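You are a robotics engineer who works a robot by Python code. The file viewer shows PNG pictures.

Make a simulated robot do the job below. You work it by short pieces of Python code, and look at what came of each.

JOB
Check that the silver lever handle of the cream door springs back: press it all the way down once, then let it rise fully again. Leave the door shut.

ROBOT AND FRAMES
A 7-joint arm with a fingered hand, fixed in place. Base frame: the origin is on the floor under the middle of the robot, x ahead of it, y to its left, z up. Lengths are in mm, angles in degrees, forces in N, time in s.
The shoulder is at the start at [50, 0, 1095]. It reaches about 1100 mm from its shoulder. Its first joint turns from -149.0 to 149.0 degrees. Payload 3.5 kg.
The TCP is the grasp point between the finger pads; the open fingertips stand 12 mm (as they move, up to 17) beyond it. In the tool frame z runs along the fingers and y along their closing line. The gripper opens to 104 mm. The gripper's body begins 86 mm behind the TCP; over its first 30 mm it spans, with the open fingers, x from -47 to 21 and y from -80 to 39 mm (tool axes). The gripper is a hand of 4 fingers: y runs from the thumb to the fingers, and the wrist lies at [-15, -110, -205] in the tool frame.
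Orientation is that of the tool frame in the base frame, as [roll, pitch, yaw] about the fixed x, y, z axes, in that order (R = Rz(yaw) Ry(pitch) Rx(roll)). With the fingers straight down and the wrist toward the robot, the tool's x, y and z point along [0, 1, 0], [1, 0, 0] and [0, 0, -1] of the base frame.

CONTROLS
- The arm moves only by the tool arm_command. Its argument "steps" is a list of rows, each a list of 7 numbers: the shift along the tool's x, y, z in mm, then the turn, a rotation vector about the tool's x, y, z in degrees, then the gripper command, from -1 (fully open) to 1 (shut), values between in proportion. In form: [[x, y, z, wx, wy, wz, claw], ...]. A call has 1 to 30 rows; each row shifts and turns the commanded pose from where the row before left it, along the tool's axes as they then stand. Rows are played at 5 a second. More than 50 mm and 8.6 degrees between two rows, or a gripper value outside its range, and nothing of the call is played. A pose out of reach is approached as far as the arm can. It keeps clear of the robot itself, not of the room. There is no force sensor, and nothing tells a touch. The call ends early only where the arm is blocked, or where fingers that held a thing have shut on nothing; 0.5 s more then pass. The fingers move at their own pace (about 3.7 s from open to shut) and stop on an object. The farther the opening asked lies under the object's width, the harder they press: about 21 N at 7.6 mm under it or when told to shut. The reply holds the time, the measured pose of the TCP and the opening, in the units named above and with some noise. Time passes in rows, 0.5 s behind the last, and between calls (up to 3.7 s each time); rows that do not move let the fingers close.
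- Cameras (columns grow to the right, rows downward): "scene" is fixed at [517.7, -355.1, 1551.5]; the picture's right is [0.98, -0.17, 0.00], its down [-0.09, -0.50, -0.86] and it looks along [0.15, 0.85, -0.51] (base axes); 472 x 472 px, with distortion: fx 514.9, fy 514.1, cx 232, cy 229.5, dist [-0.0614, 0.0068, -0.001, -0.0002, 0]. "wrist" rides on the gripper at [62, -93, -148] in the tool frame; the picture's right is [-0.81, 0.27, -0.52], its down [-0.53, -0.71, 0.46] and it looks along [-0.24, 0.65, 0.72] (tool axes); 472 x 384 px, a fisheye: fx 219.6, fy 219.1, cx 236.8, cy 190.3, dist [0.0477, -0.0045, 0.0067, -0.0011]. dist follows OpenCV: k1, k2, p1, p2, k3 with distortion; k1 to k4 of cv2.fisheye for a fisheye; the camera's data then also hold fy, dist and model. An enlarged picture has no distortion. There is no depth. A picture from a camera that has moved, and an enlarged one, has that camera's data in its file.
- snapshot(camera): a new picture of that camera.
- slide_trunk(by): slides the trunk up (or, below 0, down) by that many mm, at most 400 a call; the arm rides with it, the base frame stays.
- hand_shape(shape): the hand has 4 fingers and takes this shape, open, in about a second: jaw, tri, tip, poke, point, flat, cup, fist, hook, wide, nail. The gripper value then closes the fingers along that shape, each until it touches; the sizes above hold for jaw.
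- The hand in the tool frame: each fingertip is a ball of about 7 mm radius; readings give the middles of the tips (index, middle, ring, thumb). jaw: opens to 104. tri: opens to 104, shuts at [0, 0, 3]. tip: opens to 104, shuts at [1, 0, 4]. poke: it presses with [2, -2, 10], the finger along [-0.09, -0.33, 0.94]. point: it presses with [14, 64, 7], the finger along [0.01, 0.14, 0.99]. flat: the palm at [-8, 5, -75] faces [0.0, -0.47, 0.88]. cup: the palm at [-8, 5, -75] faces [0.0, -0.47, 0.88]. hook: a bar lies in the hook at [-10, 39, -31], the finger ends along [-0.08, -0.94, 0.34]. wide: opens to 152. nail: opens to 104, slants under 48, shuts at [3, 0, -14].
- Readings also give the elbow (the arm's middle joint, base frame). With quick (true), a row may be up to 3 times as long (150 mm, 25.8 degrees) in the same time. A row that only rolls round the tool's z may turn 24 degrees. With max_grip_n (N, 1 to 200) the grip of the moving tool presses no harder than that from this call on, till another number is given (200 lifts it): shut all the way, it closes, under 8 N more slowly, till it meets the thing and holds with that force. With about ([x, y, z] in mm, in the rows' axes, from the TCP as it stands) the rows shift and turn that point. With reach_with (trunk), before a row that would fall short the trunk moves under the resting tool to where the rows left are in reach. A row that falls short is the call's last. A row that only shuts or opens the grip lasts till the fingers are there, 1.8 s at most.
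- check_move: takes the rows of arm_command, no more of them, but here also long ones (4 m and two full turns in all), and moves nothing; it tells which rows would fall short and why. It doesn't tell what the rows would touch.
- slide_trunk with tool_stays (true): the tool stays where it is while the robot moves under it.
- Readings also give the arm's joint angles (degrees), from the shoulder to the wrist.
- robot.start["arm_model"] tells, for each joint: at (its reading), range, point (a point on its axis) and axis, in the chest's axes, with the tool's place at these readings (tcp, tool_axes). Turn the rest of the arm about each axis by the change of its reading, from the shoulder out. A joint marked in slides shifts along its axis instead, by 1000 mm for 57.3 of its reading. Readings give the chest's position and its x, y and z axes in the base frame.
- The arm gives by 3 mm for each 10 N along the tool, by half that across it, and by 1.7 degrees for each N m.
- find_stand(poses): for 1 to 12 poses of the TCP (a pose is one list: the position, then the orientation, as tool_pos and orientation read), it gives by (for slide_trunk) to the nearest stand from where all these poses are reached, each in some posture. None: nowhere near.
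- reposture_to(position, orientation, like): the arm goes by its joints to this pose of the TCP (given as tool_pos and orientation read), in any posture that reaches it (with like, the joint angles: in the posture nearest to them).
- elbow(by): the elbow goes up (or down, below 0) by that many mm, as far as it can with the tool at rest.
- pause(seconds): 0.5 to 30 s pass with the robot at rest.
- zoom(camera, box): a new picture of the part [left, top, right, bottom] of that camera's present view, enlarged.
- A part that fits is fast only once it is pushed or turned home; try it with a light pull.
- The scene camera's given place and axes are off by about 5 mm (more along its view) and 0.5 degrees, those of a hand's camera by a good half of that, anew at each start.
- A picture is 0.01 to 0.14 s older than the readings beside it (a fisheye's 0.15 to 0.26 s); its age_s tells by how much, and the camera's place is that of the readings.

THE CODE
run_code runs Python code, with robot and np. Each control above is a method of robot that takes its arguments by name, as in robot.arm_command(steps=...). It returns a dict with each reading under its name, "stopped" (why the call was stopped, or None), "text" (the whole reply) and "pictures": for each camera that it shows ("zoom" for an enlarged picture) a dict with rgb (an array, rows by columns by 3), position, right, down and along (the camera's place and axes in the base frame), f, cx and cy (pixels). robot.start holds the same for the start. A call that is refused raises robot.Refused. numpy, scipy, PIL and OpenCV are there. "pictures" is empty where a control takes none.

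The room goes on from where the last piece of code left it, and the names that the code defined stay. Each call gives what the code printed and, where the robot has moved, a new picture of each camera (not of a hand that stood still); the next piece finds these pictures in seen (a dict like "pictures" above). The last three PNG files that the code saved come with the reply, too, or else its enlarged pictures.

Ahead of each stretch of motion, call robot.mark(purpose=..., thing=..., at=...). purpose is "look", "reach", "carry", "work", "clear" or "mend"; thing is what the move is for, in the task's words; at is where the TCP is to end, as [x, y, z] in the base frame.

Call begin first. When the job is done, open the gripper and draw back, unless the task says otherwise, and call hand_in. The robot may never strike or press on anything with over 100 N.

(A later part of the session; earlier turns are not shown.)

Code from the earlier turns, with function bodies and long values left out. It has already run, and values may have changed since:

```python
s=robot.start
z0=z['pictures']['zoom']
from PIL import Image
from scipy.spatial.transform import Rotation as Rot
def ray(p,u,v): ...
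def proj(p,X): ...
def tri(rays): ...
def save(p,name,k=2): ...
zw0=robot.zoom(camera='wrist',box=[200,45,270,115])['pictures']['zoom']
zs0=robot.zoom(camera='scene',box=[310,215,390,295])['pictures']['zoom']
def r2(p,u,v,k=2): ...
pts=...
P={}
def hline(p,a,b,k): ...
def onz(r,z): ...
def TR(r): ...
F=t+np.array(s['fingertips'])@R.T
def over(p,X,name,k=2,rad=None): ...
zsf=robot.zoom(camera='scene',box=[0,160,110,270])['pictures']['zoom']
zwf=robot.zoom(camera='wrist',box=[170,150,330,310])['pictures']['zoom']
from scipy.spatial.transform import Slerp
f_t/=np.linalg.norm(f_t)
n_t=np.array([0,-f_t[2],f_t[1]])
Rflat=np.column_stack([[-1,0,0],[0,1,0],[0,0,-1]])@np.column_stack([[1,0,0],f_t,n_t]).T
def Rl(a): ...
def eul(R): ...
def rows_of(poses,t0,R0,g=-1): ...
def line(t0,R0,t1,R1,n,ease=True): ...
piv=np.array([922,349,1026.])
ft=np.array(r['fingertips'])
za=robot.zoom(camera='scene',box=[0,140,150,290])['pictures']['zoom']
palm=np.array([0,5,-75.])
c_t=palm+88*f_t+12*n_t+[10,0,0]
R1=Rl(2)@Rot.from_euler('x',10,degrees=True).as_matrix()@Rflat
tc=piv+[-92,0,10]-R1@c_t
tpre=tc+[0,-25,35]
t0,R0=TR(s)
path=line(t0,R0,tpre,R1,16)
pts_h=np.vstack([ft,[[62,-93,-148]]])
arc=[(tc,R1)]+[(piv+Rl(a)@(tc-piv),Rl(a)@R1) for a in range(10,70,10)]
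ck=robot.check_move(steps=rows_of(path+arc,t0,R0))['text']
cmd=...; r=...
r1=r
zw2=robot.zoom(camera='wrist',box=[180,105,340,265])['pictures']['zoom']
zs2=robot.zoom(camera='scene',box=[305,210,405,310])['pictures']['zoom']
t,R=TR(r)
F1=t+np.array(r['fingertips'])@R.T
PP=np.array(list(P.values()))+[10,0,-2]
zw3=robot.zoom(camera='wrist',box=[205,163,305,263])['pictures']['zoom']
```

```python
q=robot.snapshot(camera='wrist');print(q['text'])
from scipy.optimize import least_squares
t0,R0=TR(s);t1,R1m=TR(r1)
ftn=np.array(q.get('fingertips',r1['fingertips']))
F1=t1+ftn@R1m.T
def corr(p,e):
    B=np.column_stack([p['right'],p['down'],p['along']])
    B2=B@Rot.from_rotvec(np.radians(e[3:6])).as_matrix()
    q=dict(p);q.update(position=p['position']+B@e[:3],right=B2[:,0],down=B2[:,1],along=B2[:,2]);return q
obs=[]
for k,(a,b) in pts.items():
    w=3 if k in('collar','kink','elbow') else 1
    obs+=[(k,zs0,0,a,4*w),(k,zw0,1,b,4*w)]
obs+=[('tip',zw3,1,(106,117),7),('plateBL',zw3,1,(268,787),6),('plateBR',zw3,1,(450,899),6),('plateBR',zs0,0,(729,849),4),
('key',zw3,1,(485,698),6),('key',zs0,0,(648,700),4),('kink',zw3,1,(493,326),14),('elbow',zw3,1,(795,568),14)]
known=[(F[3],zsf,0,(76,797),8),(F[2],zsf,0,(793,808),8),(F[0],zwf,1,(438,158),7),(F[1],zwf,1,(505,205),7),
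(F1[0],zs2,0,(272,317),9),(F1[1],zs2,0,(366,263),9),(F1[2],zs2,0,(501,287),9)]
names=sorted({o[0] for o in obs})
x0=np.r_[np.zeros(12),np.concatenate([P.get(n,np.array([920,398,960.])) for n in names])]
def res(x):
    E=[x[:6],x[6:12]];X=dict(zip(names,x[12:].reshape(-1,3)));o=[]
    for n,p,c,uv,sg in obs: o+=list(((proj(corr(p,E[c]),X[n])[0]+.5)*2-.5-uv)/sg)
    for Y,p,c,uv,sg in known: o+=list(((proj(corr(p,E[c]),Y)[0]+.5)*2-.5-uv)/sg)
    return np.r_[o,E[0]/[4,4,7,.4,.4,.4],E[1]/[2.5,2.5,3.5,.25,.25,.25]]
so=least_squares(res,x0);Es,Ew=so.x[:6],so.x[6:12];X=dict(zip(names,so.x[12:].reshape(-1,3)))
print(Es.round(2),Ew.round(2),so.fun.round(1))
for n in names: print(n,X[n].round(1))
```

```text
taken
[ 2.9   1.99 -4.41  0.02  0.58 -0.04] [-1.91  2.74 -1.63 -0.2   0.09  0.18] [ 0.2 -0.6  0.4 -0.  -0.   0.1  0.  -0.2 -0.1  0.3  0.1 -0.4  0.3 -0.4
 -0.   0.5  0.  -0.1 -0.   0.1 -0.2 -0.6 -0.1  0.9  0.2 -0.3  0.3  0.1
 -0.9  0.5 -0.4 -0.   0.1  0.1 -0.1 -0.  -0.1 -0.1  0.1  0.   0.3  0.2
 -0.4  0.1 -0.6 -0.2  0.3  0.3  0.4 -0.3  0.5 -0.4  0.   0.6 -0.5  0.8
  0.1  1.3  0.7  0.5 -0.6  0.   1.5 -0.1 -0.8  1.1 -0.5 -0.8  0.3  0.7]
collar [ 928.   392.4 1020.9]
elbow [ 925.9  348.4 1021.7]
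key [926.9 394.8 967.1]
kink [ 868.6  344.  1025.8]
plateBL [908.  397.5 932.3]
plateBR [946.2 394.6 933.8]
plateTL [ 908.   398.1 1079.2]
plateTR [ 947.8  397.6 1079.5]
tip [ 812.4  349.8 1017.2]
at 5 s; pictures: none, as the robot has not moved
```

```python
piv=np.array([927.5,348,1021.5])
idx=np.array(r1['fingertips'][0]);ft_free=np.array(r1['fingertips'])
Rc=Rl(7)@R1
tc=np.array([832.5,364,1020.3+8+7.5])-Rc@idx
def pose(a): return (piv+Rl(a)@(tc-piv),Rl(a)@Rc)
print((tc+ft_free@Rc.T).round(1))
i0=tpre+R1@idx;i1=tc+Rc@idx
sl=Slerp([0,1],Rot.from_matrix([R1,Rc]))
app=[]
for u,h in [(.2,.1),(.55,.33),(.85,.6),(1,.83),(1,1)]:
    R=sl(u).as_matrix();p=i0+(i1-i0)*[u,u,h];app.append((p-R@idx,R))
path=app+[pose(a) for a in (4,8,12,16,20,23,25)]
rows=rows_of(path,*cmd);print(np.round(rows,1))
robot.mark(purpose='work',thing='silver lever handle',at=[float(x) for x in path[-1][0].round()])
r=robot.arm_command(steps=rows);cmd=path[-1];print(r['text'])
def report(r):
    t,R=TR(r)
    print('tcp err',(t-cmd[0]).round(1),'rot err',np.degrees(Rot.from_matrix(R@cmd[1].T).as_rotvec()).round(2))
    print('finger give',((np.array(r['fingertips'])-ft_free)@n_t).round(1))
    print((t+np.array(r['fingertips'])@R.T).round(1))
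    zw=robot.zoom(camera='wrist',box=[190,110,340,260])['pictures']['zoom']
    zs=robot.zoom(camera='scene',box=[300,215,410,325])['pictures']['zoom']
    T=np.array([piv+Rl(a)@(X['tip']-piv) for a in range(0,65,5)])
    over(corr(zw,Ew),T,'a.png');over(corr(zs,Es),T,'b.png');return zw,zs
zw,zs=report(r)
```

```text
[[ 832.5  364.  1035.8]
 [ 853.2  375.  1040.8]
 [ 877.   364.7 1041.2]
 [ 804.8  319.3 1022.7]]
[[-2.7  1.2  6.9 -0.  -1.1 -0.9 -1. ]
 [-4.4  0.5 14.2  0.  -1.9 -1.5 -1. ]
 [-3.  -1.8 15.   0.  -1.7 -1.3 -1. ]
 [-0.6 -3.8 11.1  0.  -0.8 -0.6 -1. ]
 [ 1.3 -5.1  6.5  0.   0.   0.  -1. ]
 [-3.7 -3.4  4.3 -0.  -3.1 -2.5 -1. ]
 [-3.7 -3.4  4.3  0.  -3.1 -2.5 -1. ]
 [-3.7 -3.4  4.3 -0.  -3.1 -2.5 -1. ]
 [-3.7 -3.4  4.3  0.  -3.1 -2.5 -1. ]
 [-3.7 -3.4  4.3 -0.  -3.1 -2.5 -1. ]
 [-2.8 -2.5  3.2 -0.  -2.4 -1.9 -1. ]
 [-1.8 -1.7  2.2 -0.  -1.6 -1.2 -1. ]]
clock: 8.2
tool_pos: [889.5, 303.0, 933.9]
orientation: [141.7, 33.7, -179.9]
opening: 96.2
shape: flat
fingertips: [[10.6, 96.5, -23.4], [-9.4, 106.3, -20.0], [-33.0, 96.2, -23.8], [41.2, 57.0, -47.1]]
joint angles: [-6.3, 84.8, 11.7, 11.7, 78.8, -74.8, -126.8]
elbow: [751.5, 76.8, 1027.4]
joints allow a turn about the tool's z of: [90.0, -60.0]
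trunk travel left (down, up): [-580.0, 130.0]
chest position: [-0.1, 0.1, 1094.7]
chest axes: [[1.0, 0.0001, 0.0003], [-0.0001, 1.0, -0.0006], [-0.0003, 0.0006, 1.0]]
tcp err [-0.2 -0.7 -1. ] rot err [0.16 0.3  0.21]
finger give [ 1.9  0.   0.  -1.1]
[[ 837.2  364.1  993.1]
 [ 851.9  374.  1007. ]
 [ 873.4  363.7 1017.4]
 [ 815.1  318.4  971.2]]
at 8 s; pictures: scene, wrist, a.png, b.png
```

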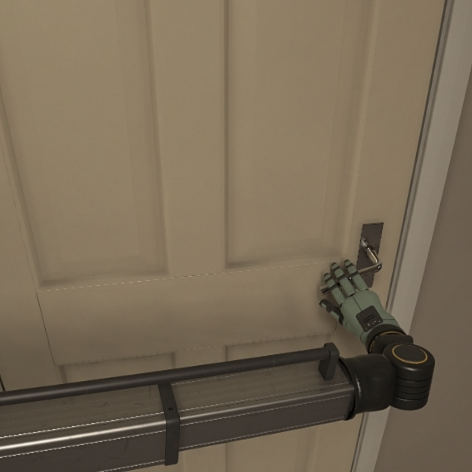

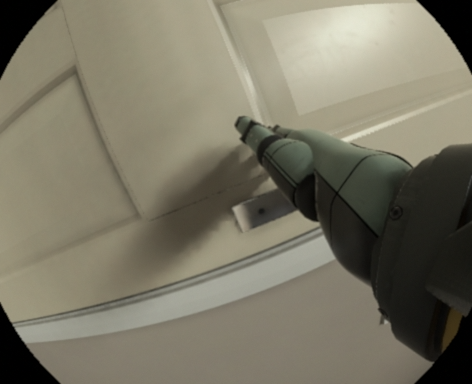

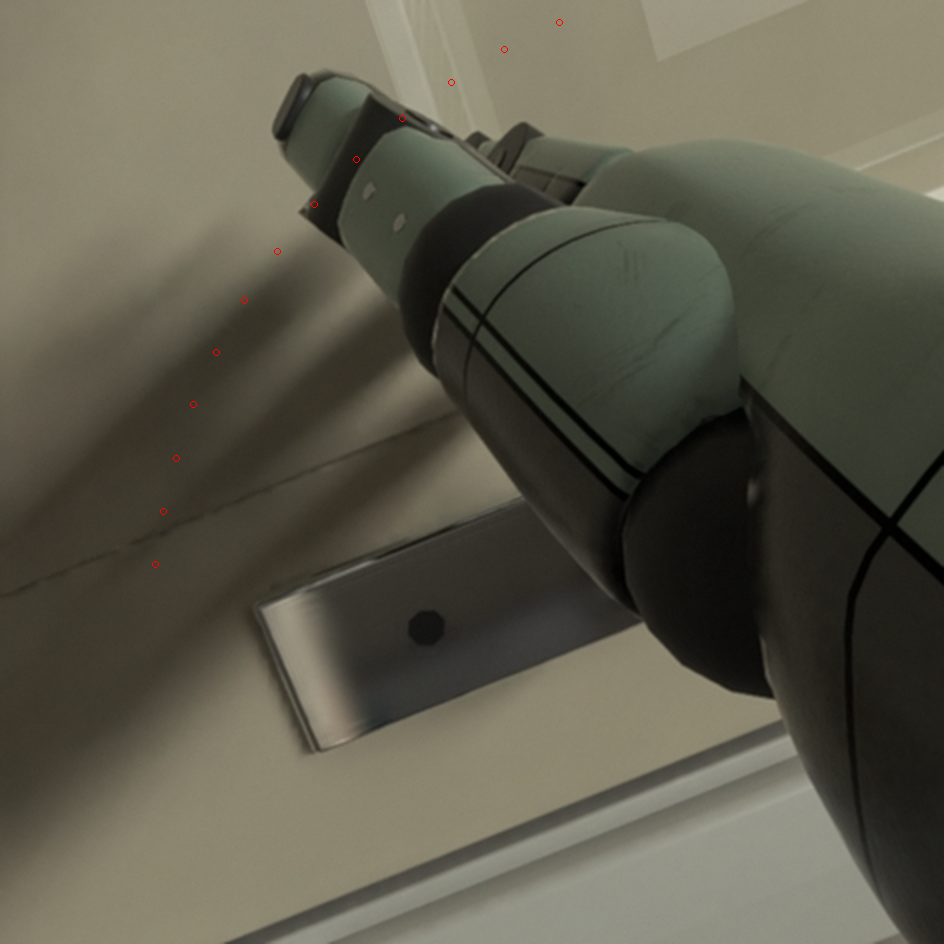

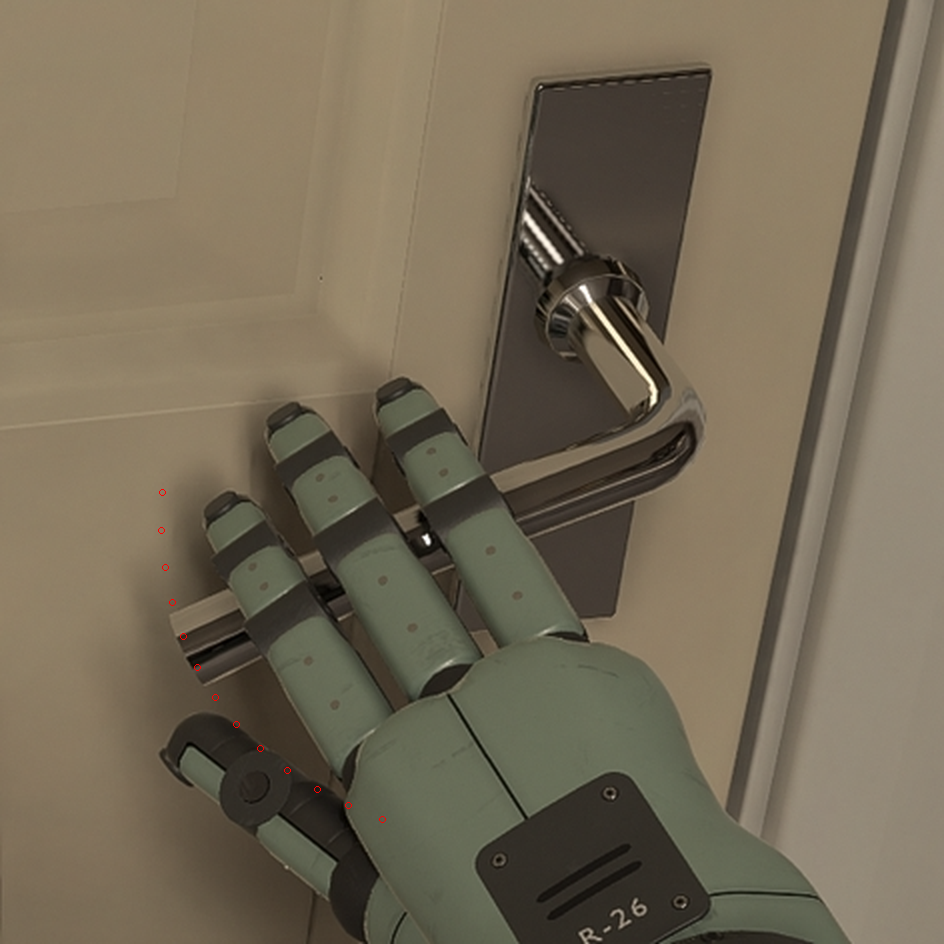

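```python
hist=[(25,zs,r)]
def press(angles):
    global cmd,r,zs
    path=[pose(a) for a in angles]
    robot.mark(purpose='work',thing='silver lever handle',at=[float(x) for x in path[-1][0].round()])
    r=robot.arm_command(steps=rows_of(path,*cmd));cmd=path[-1];print(r['stopped'],r['tool_pos'],r['orientation'],r['joint angles'])
    t,R=TR(r)
    print('tcp err',(t-cmd[0]).round(1),'rot err',np.degrees(Rot.from_matrix(R@cmd[1].T).as_rotvec()).round(2))
    print('finger give',((np.array(r['fingertips'])-ft_free)@n_t).round(1))
    zs=robot.zoom(camera='scene',box=[300,215,410,325])['pictures']['zoom']
    T=np.array([piv+Rl(a)@(X['tip']-piv) for a in range(0,65,5)])
    over(corr(zs,Es),np.vstack([T,cmd[0]+ft_free@cmd[1].T]),'b.png');hist.append((angles[-1],zs,r))
press([28,31,33])
```

```text
None [903.0, 303.2, 931.8] [141.9, 41.8, -179.9] [-6.3, 84.1, 11.8, 11.8, 80.3, -73.0, -135.7]
tcp err [ 0.9 -0.5  1.4] rot err [-0.   0.2  0.1]
finger give [ 0.4  0.   0.  -1.1]
at 9 s; pictures: scene, wrist, b.png
```

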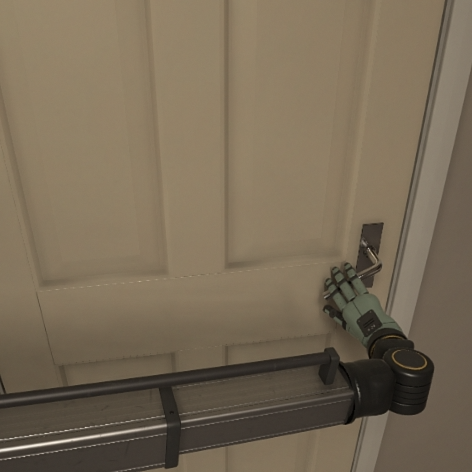

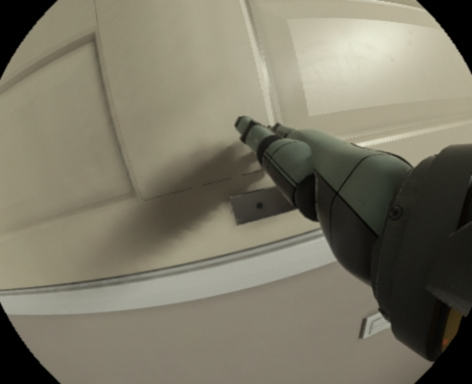

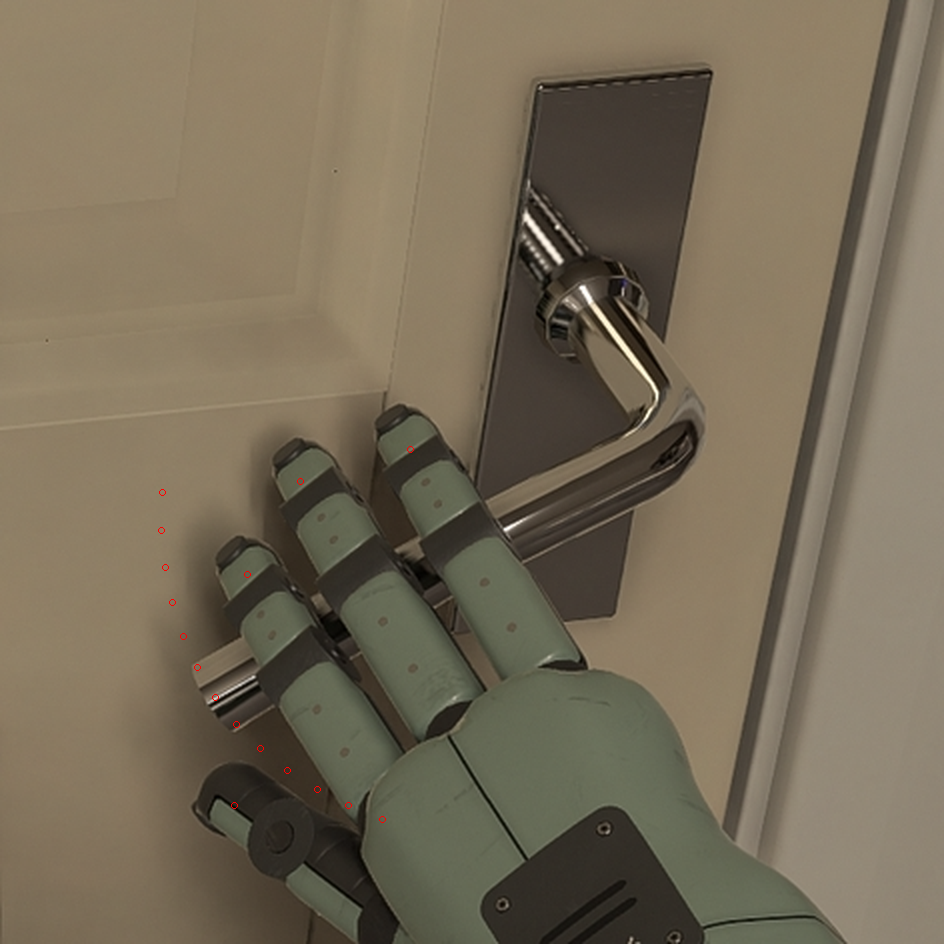

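```python
press([36,39])
```

```text
None [912.4, 303.2, 928.6] [141.7, 47.7, -180.0] [-6.3, 83.5, 11.8, 11.8, 81.8, -71.8, -142.4]
tcp err [ 0.6 -0.5  0.3] rot err [0.13 0.3  0.14]
finger give [ 0.1  0.   0.  -1.1]
at 10 s; pictures: scene, wrist, b.png
```

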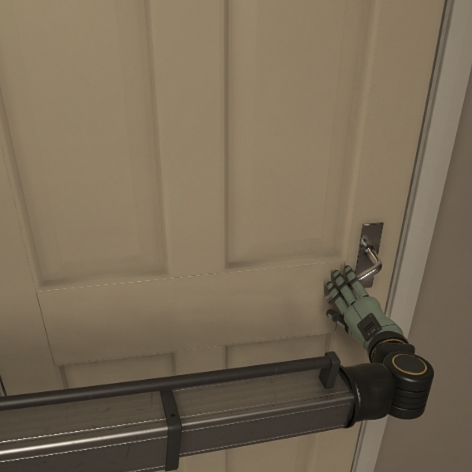

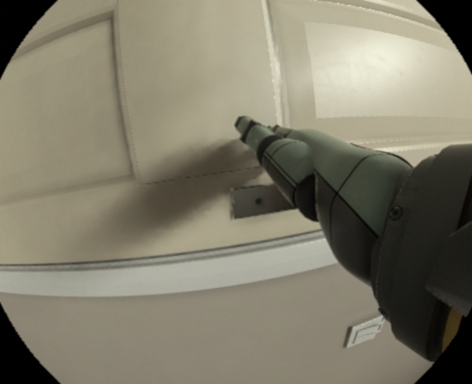

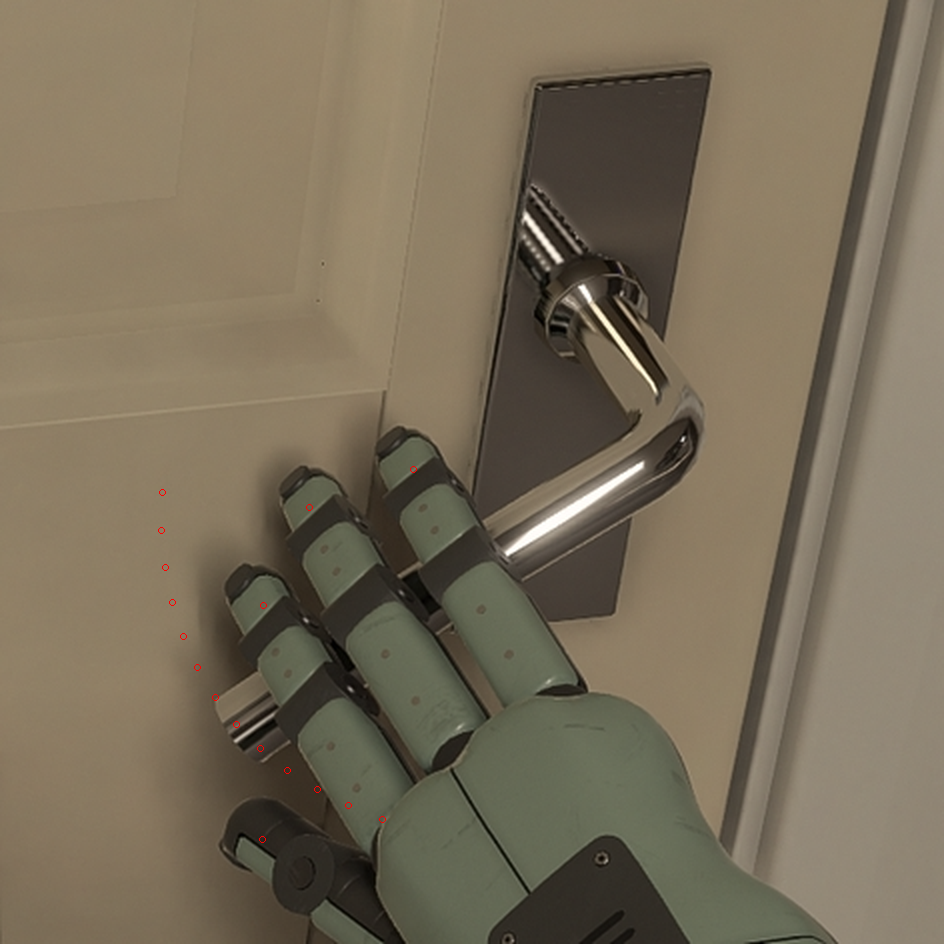

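```python
press([42,45])
```

```text
None [922.7, 302.7, 928.6] [141.5, 53.9, 179.7] [-6.3, 83.0, 11.9, 11.9, 83.4, -70.9, -149.2]
tcp err [ 1.1 -1.   1.5] rot err [0.23 0.1  0.02]
finger give [ 0.1  0.   0.  -1.1]
at 11 s; pictures: scene, wrist, b.png
```

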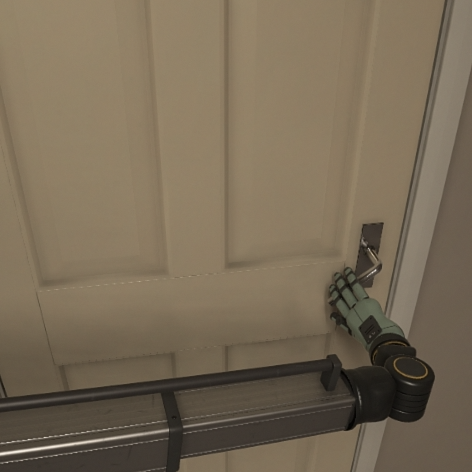

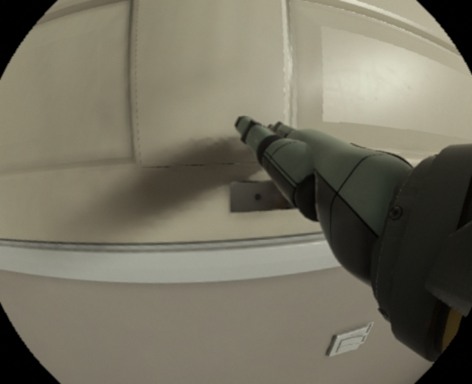

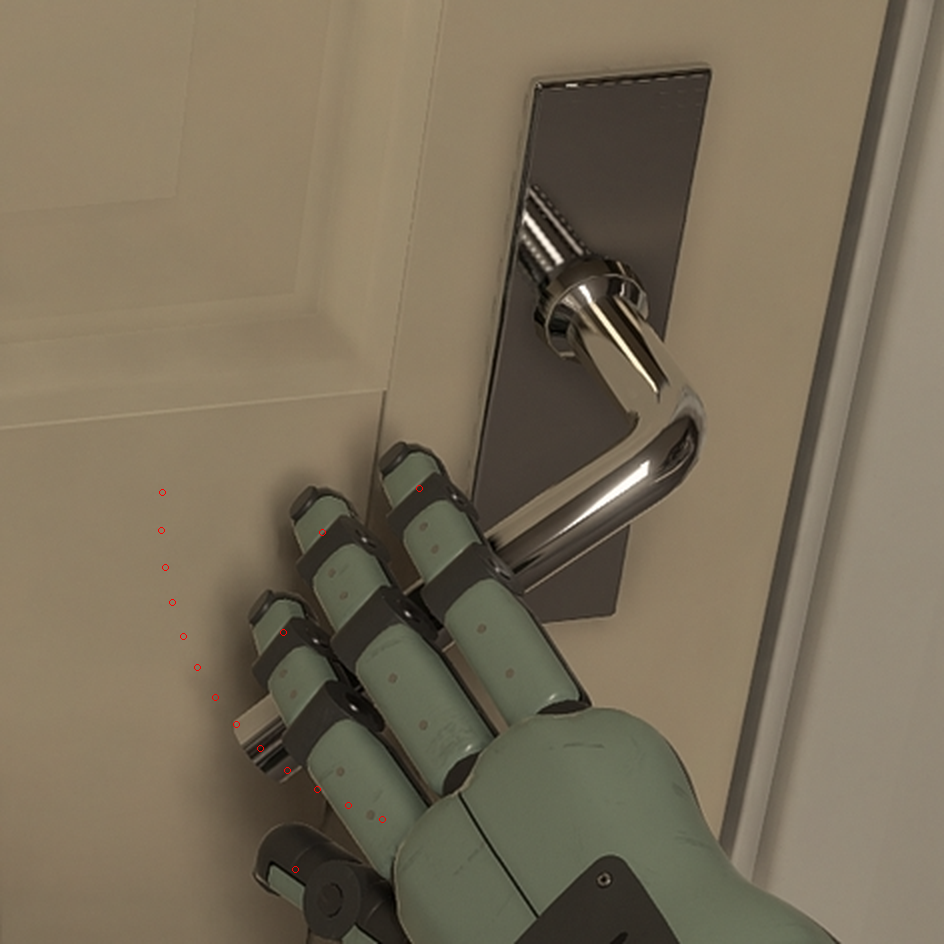

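```python
press([47,49])
```

```text
None [924.9, 303.1, 931.8] [141.1, 57.5, 179.8] [-6.2, 82.7, 12.0, 12.0, 84.5, -71.0, -153.3]
tcp err [-3.3 -0.6  4.8] rot err [0.42 0.5  0.47]
finger give [-2.8  0.   0.  -1.1]
at 13 s; pictures: scene, wrist, b.png
```

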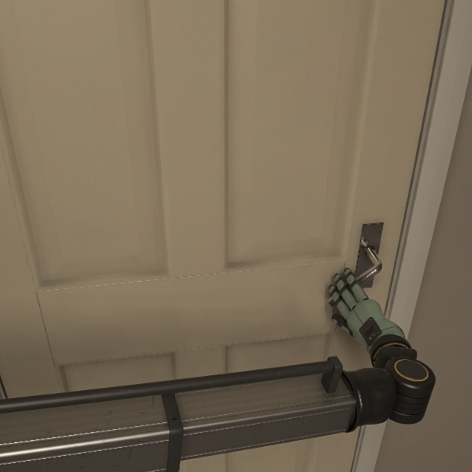

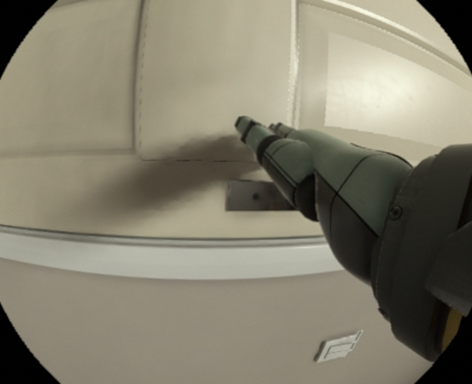

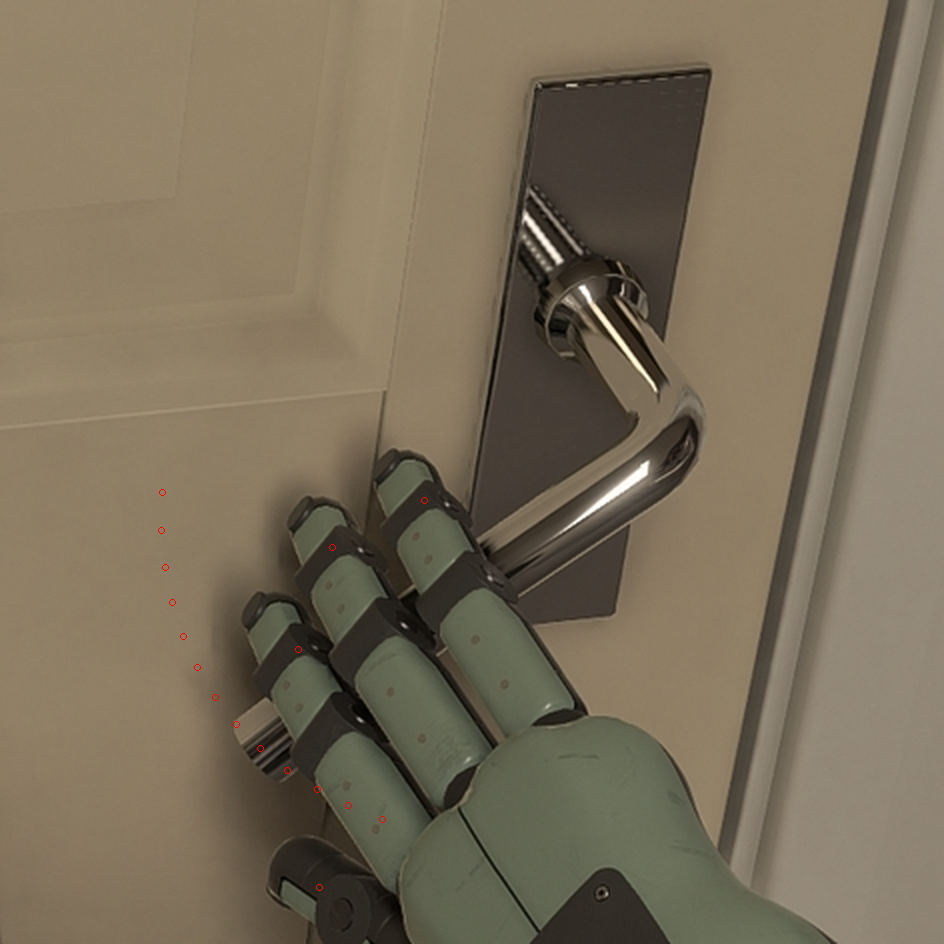

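```python
path=[]
for i,a in enumerate([46,41,35,29,23,17,11,6,1,-4]):
    t,R=pose(a);path.append((t+[0,min(1,.3*i),0],R))
t,R=path[-1]
for d in ([0,-1,10],[0,-8,22],[-2,-28,33],[-6,-60,41],[-10,-95,46],[-13,-120,49],[-15,-132,50]):
    path.append((t+d,R))
rows=rows_of(path,*cmd)
ck=robot.check_move(steps=rows)['text'];print(ck)
if 'every row is in reach' in ck:
    robot.mark(purpose='clear',thing='silver lever handle',at=[float(x) for x in path[-1][0].round()])
    r=robot.arm_command(steps=rows);cmd=path[-1];print(r['text'])
ze=robot.zoom(camera='scene',box=[300,205,410,315])['pictures']['zoom']
Image.fromarray(np.hstack([z0['rgb'],ze['rgb']])).resize((1888,944),Image.LANCZOS).save('a.png')
zwe=robot.zoom(camera='wrist',box=[170,110,310,250])['pictures']['zoom']
over(corr(zwe,Ew),np.array(list(X.values())),'b.png')
```

```text
every row is in reach
fingertips at the last pose, as now bent (base frame): [[822.0, 232.0, 1096.0], [842.0, 243.0, 1095.0], [865.0, 233.0, 1095.0], [792.0, 188.0, 1082.0]]
clock: 16.6
tool_pos: [838.6, 171.5, 1013.8]
orientation: [141.7, 5.0, 180.0]
opening: 0.0
shape: flat
fingertips: [[12.5, 96.1, -24.0], [-9.4, 106.3, -20.0], [-33.0, 96.2, -23.8], [41.1, 56.3, -47.5]]
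joint angles: [3.1, 91.0, 11.4, 11.4, 75.4, -92.0, -94.7]
elbow: [746.2, -37.0, 1108.6]
joints allow a turn about the tool's z of: [210.0, -40.0]
trunk travel left (down, up): [-580.0, 130.0]
chest position: [0.2, 0.2, 1094.2]
chest axes: [[1.0, 0.0, 0.0], [0.0, 1.0, -0.0004], [0.0, 0.0004, 1.0]]
at 17 s; pictures: scene, wrist, a.png, b.png
```

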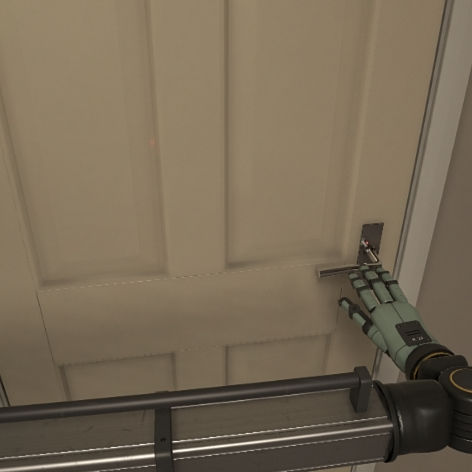

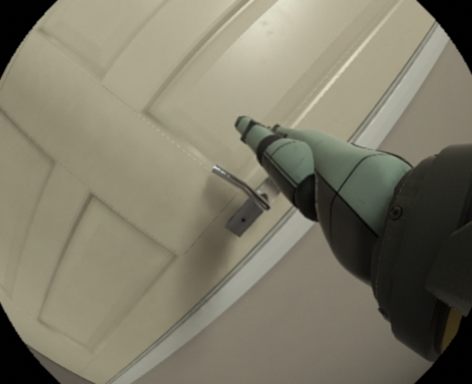

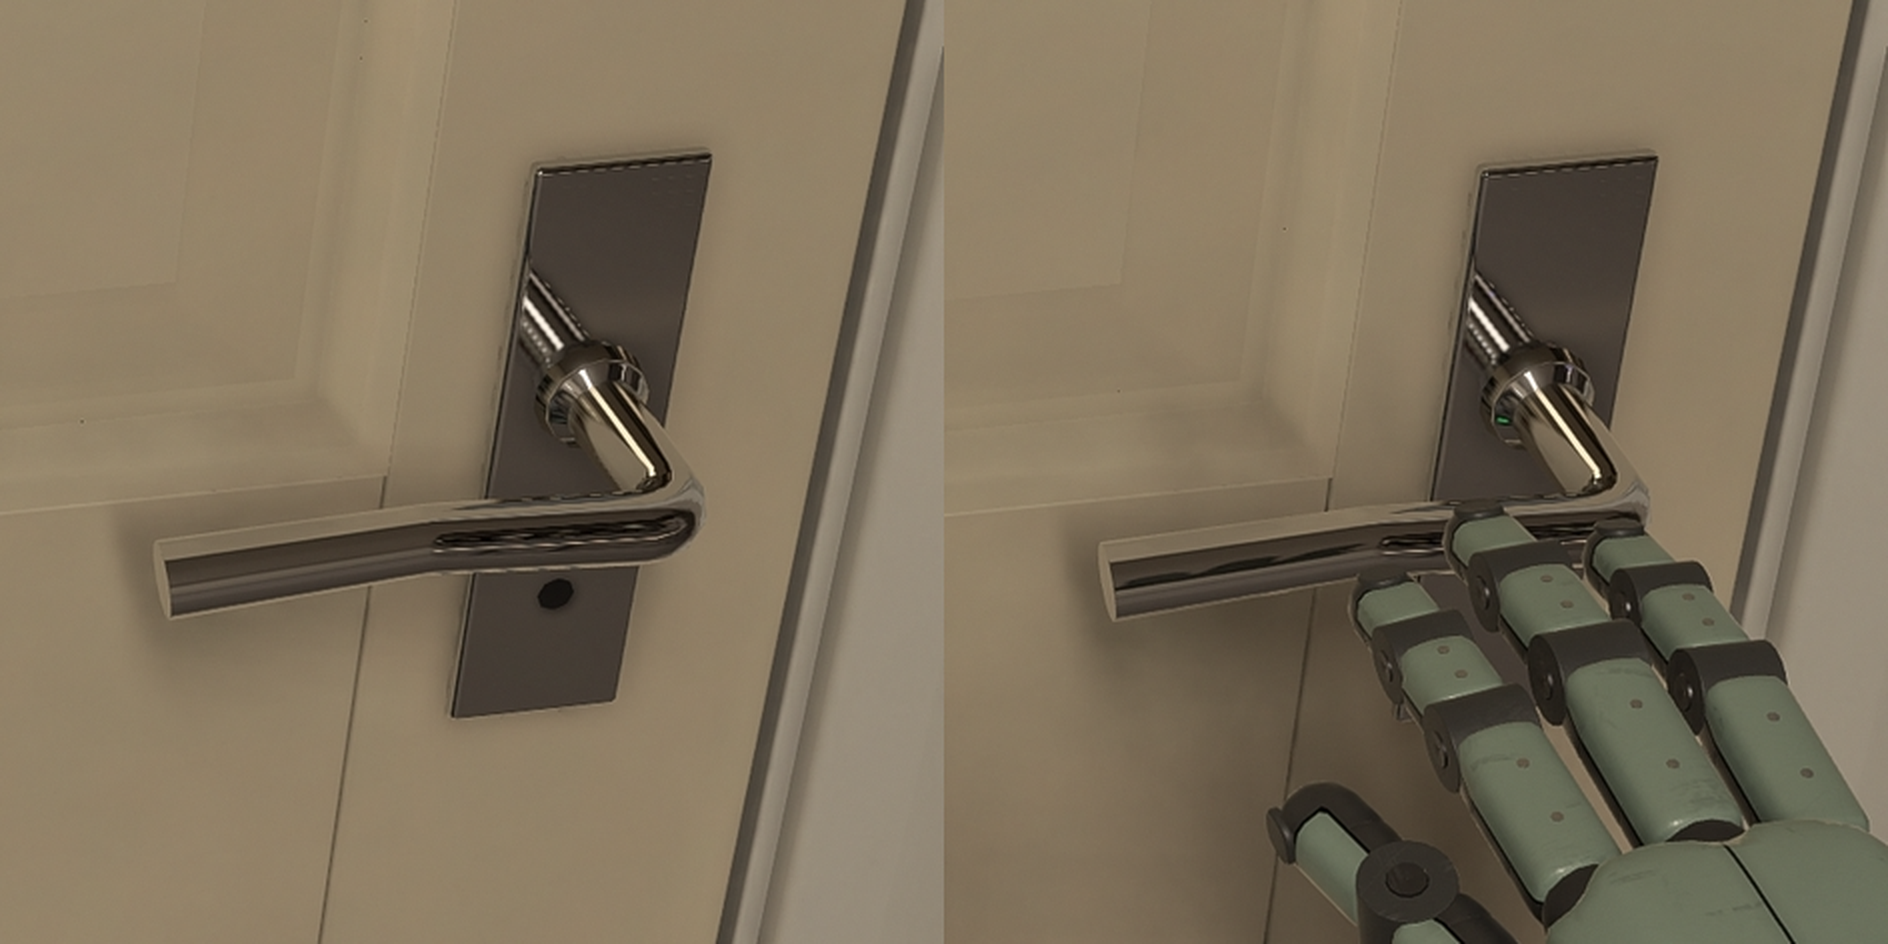

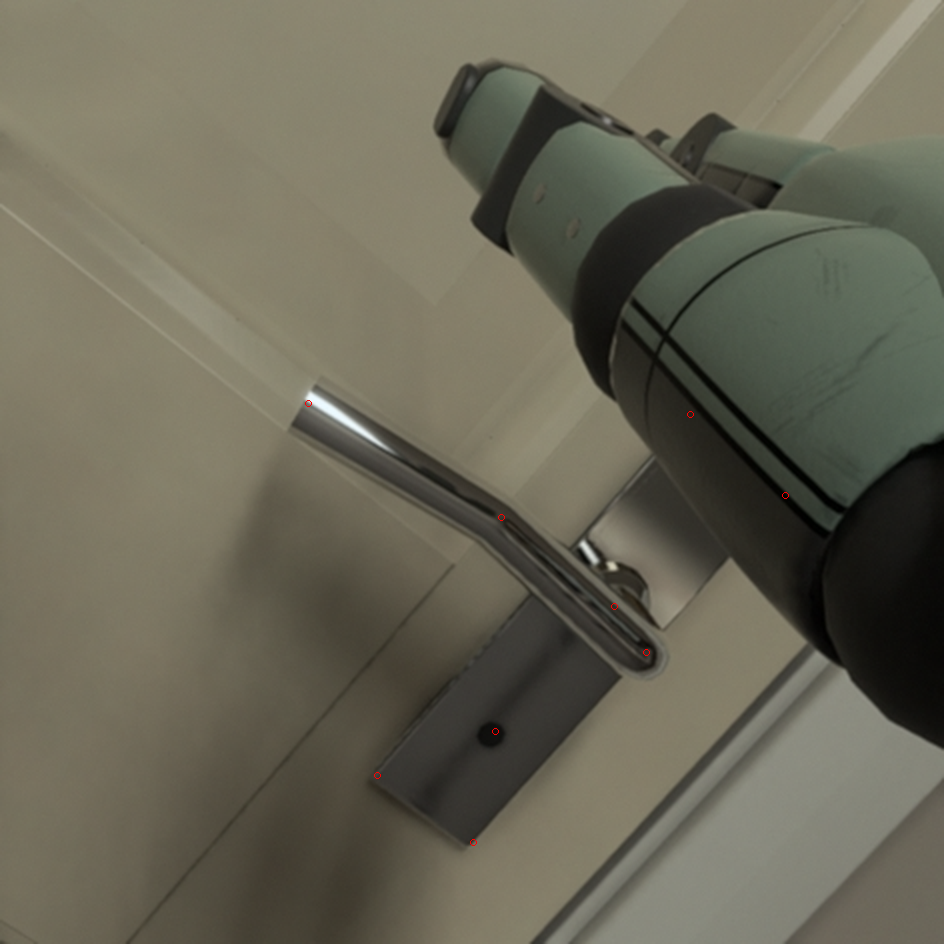

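Request:
hand_in()

```text
Handed in.
```

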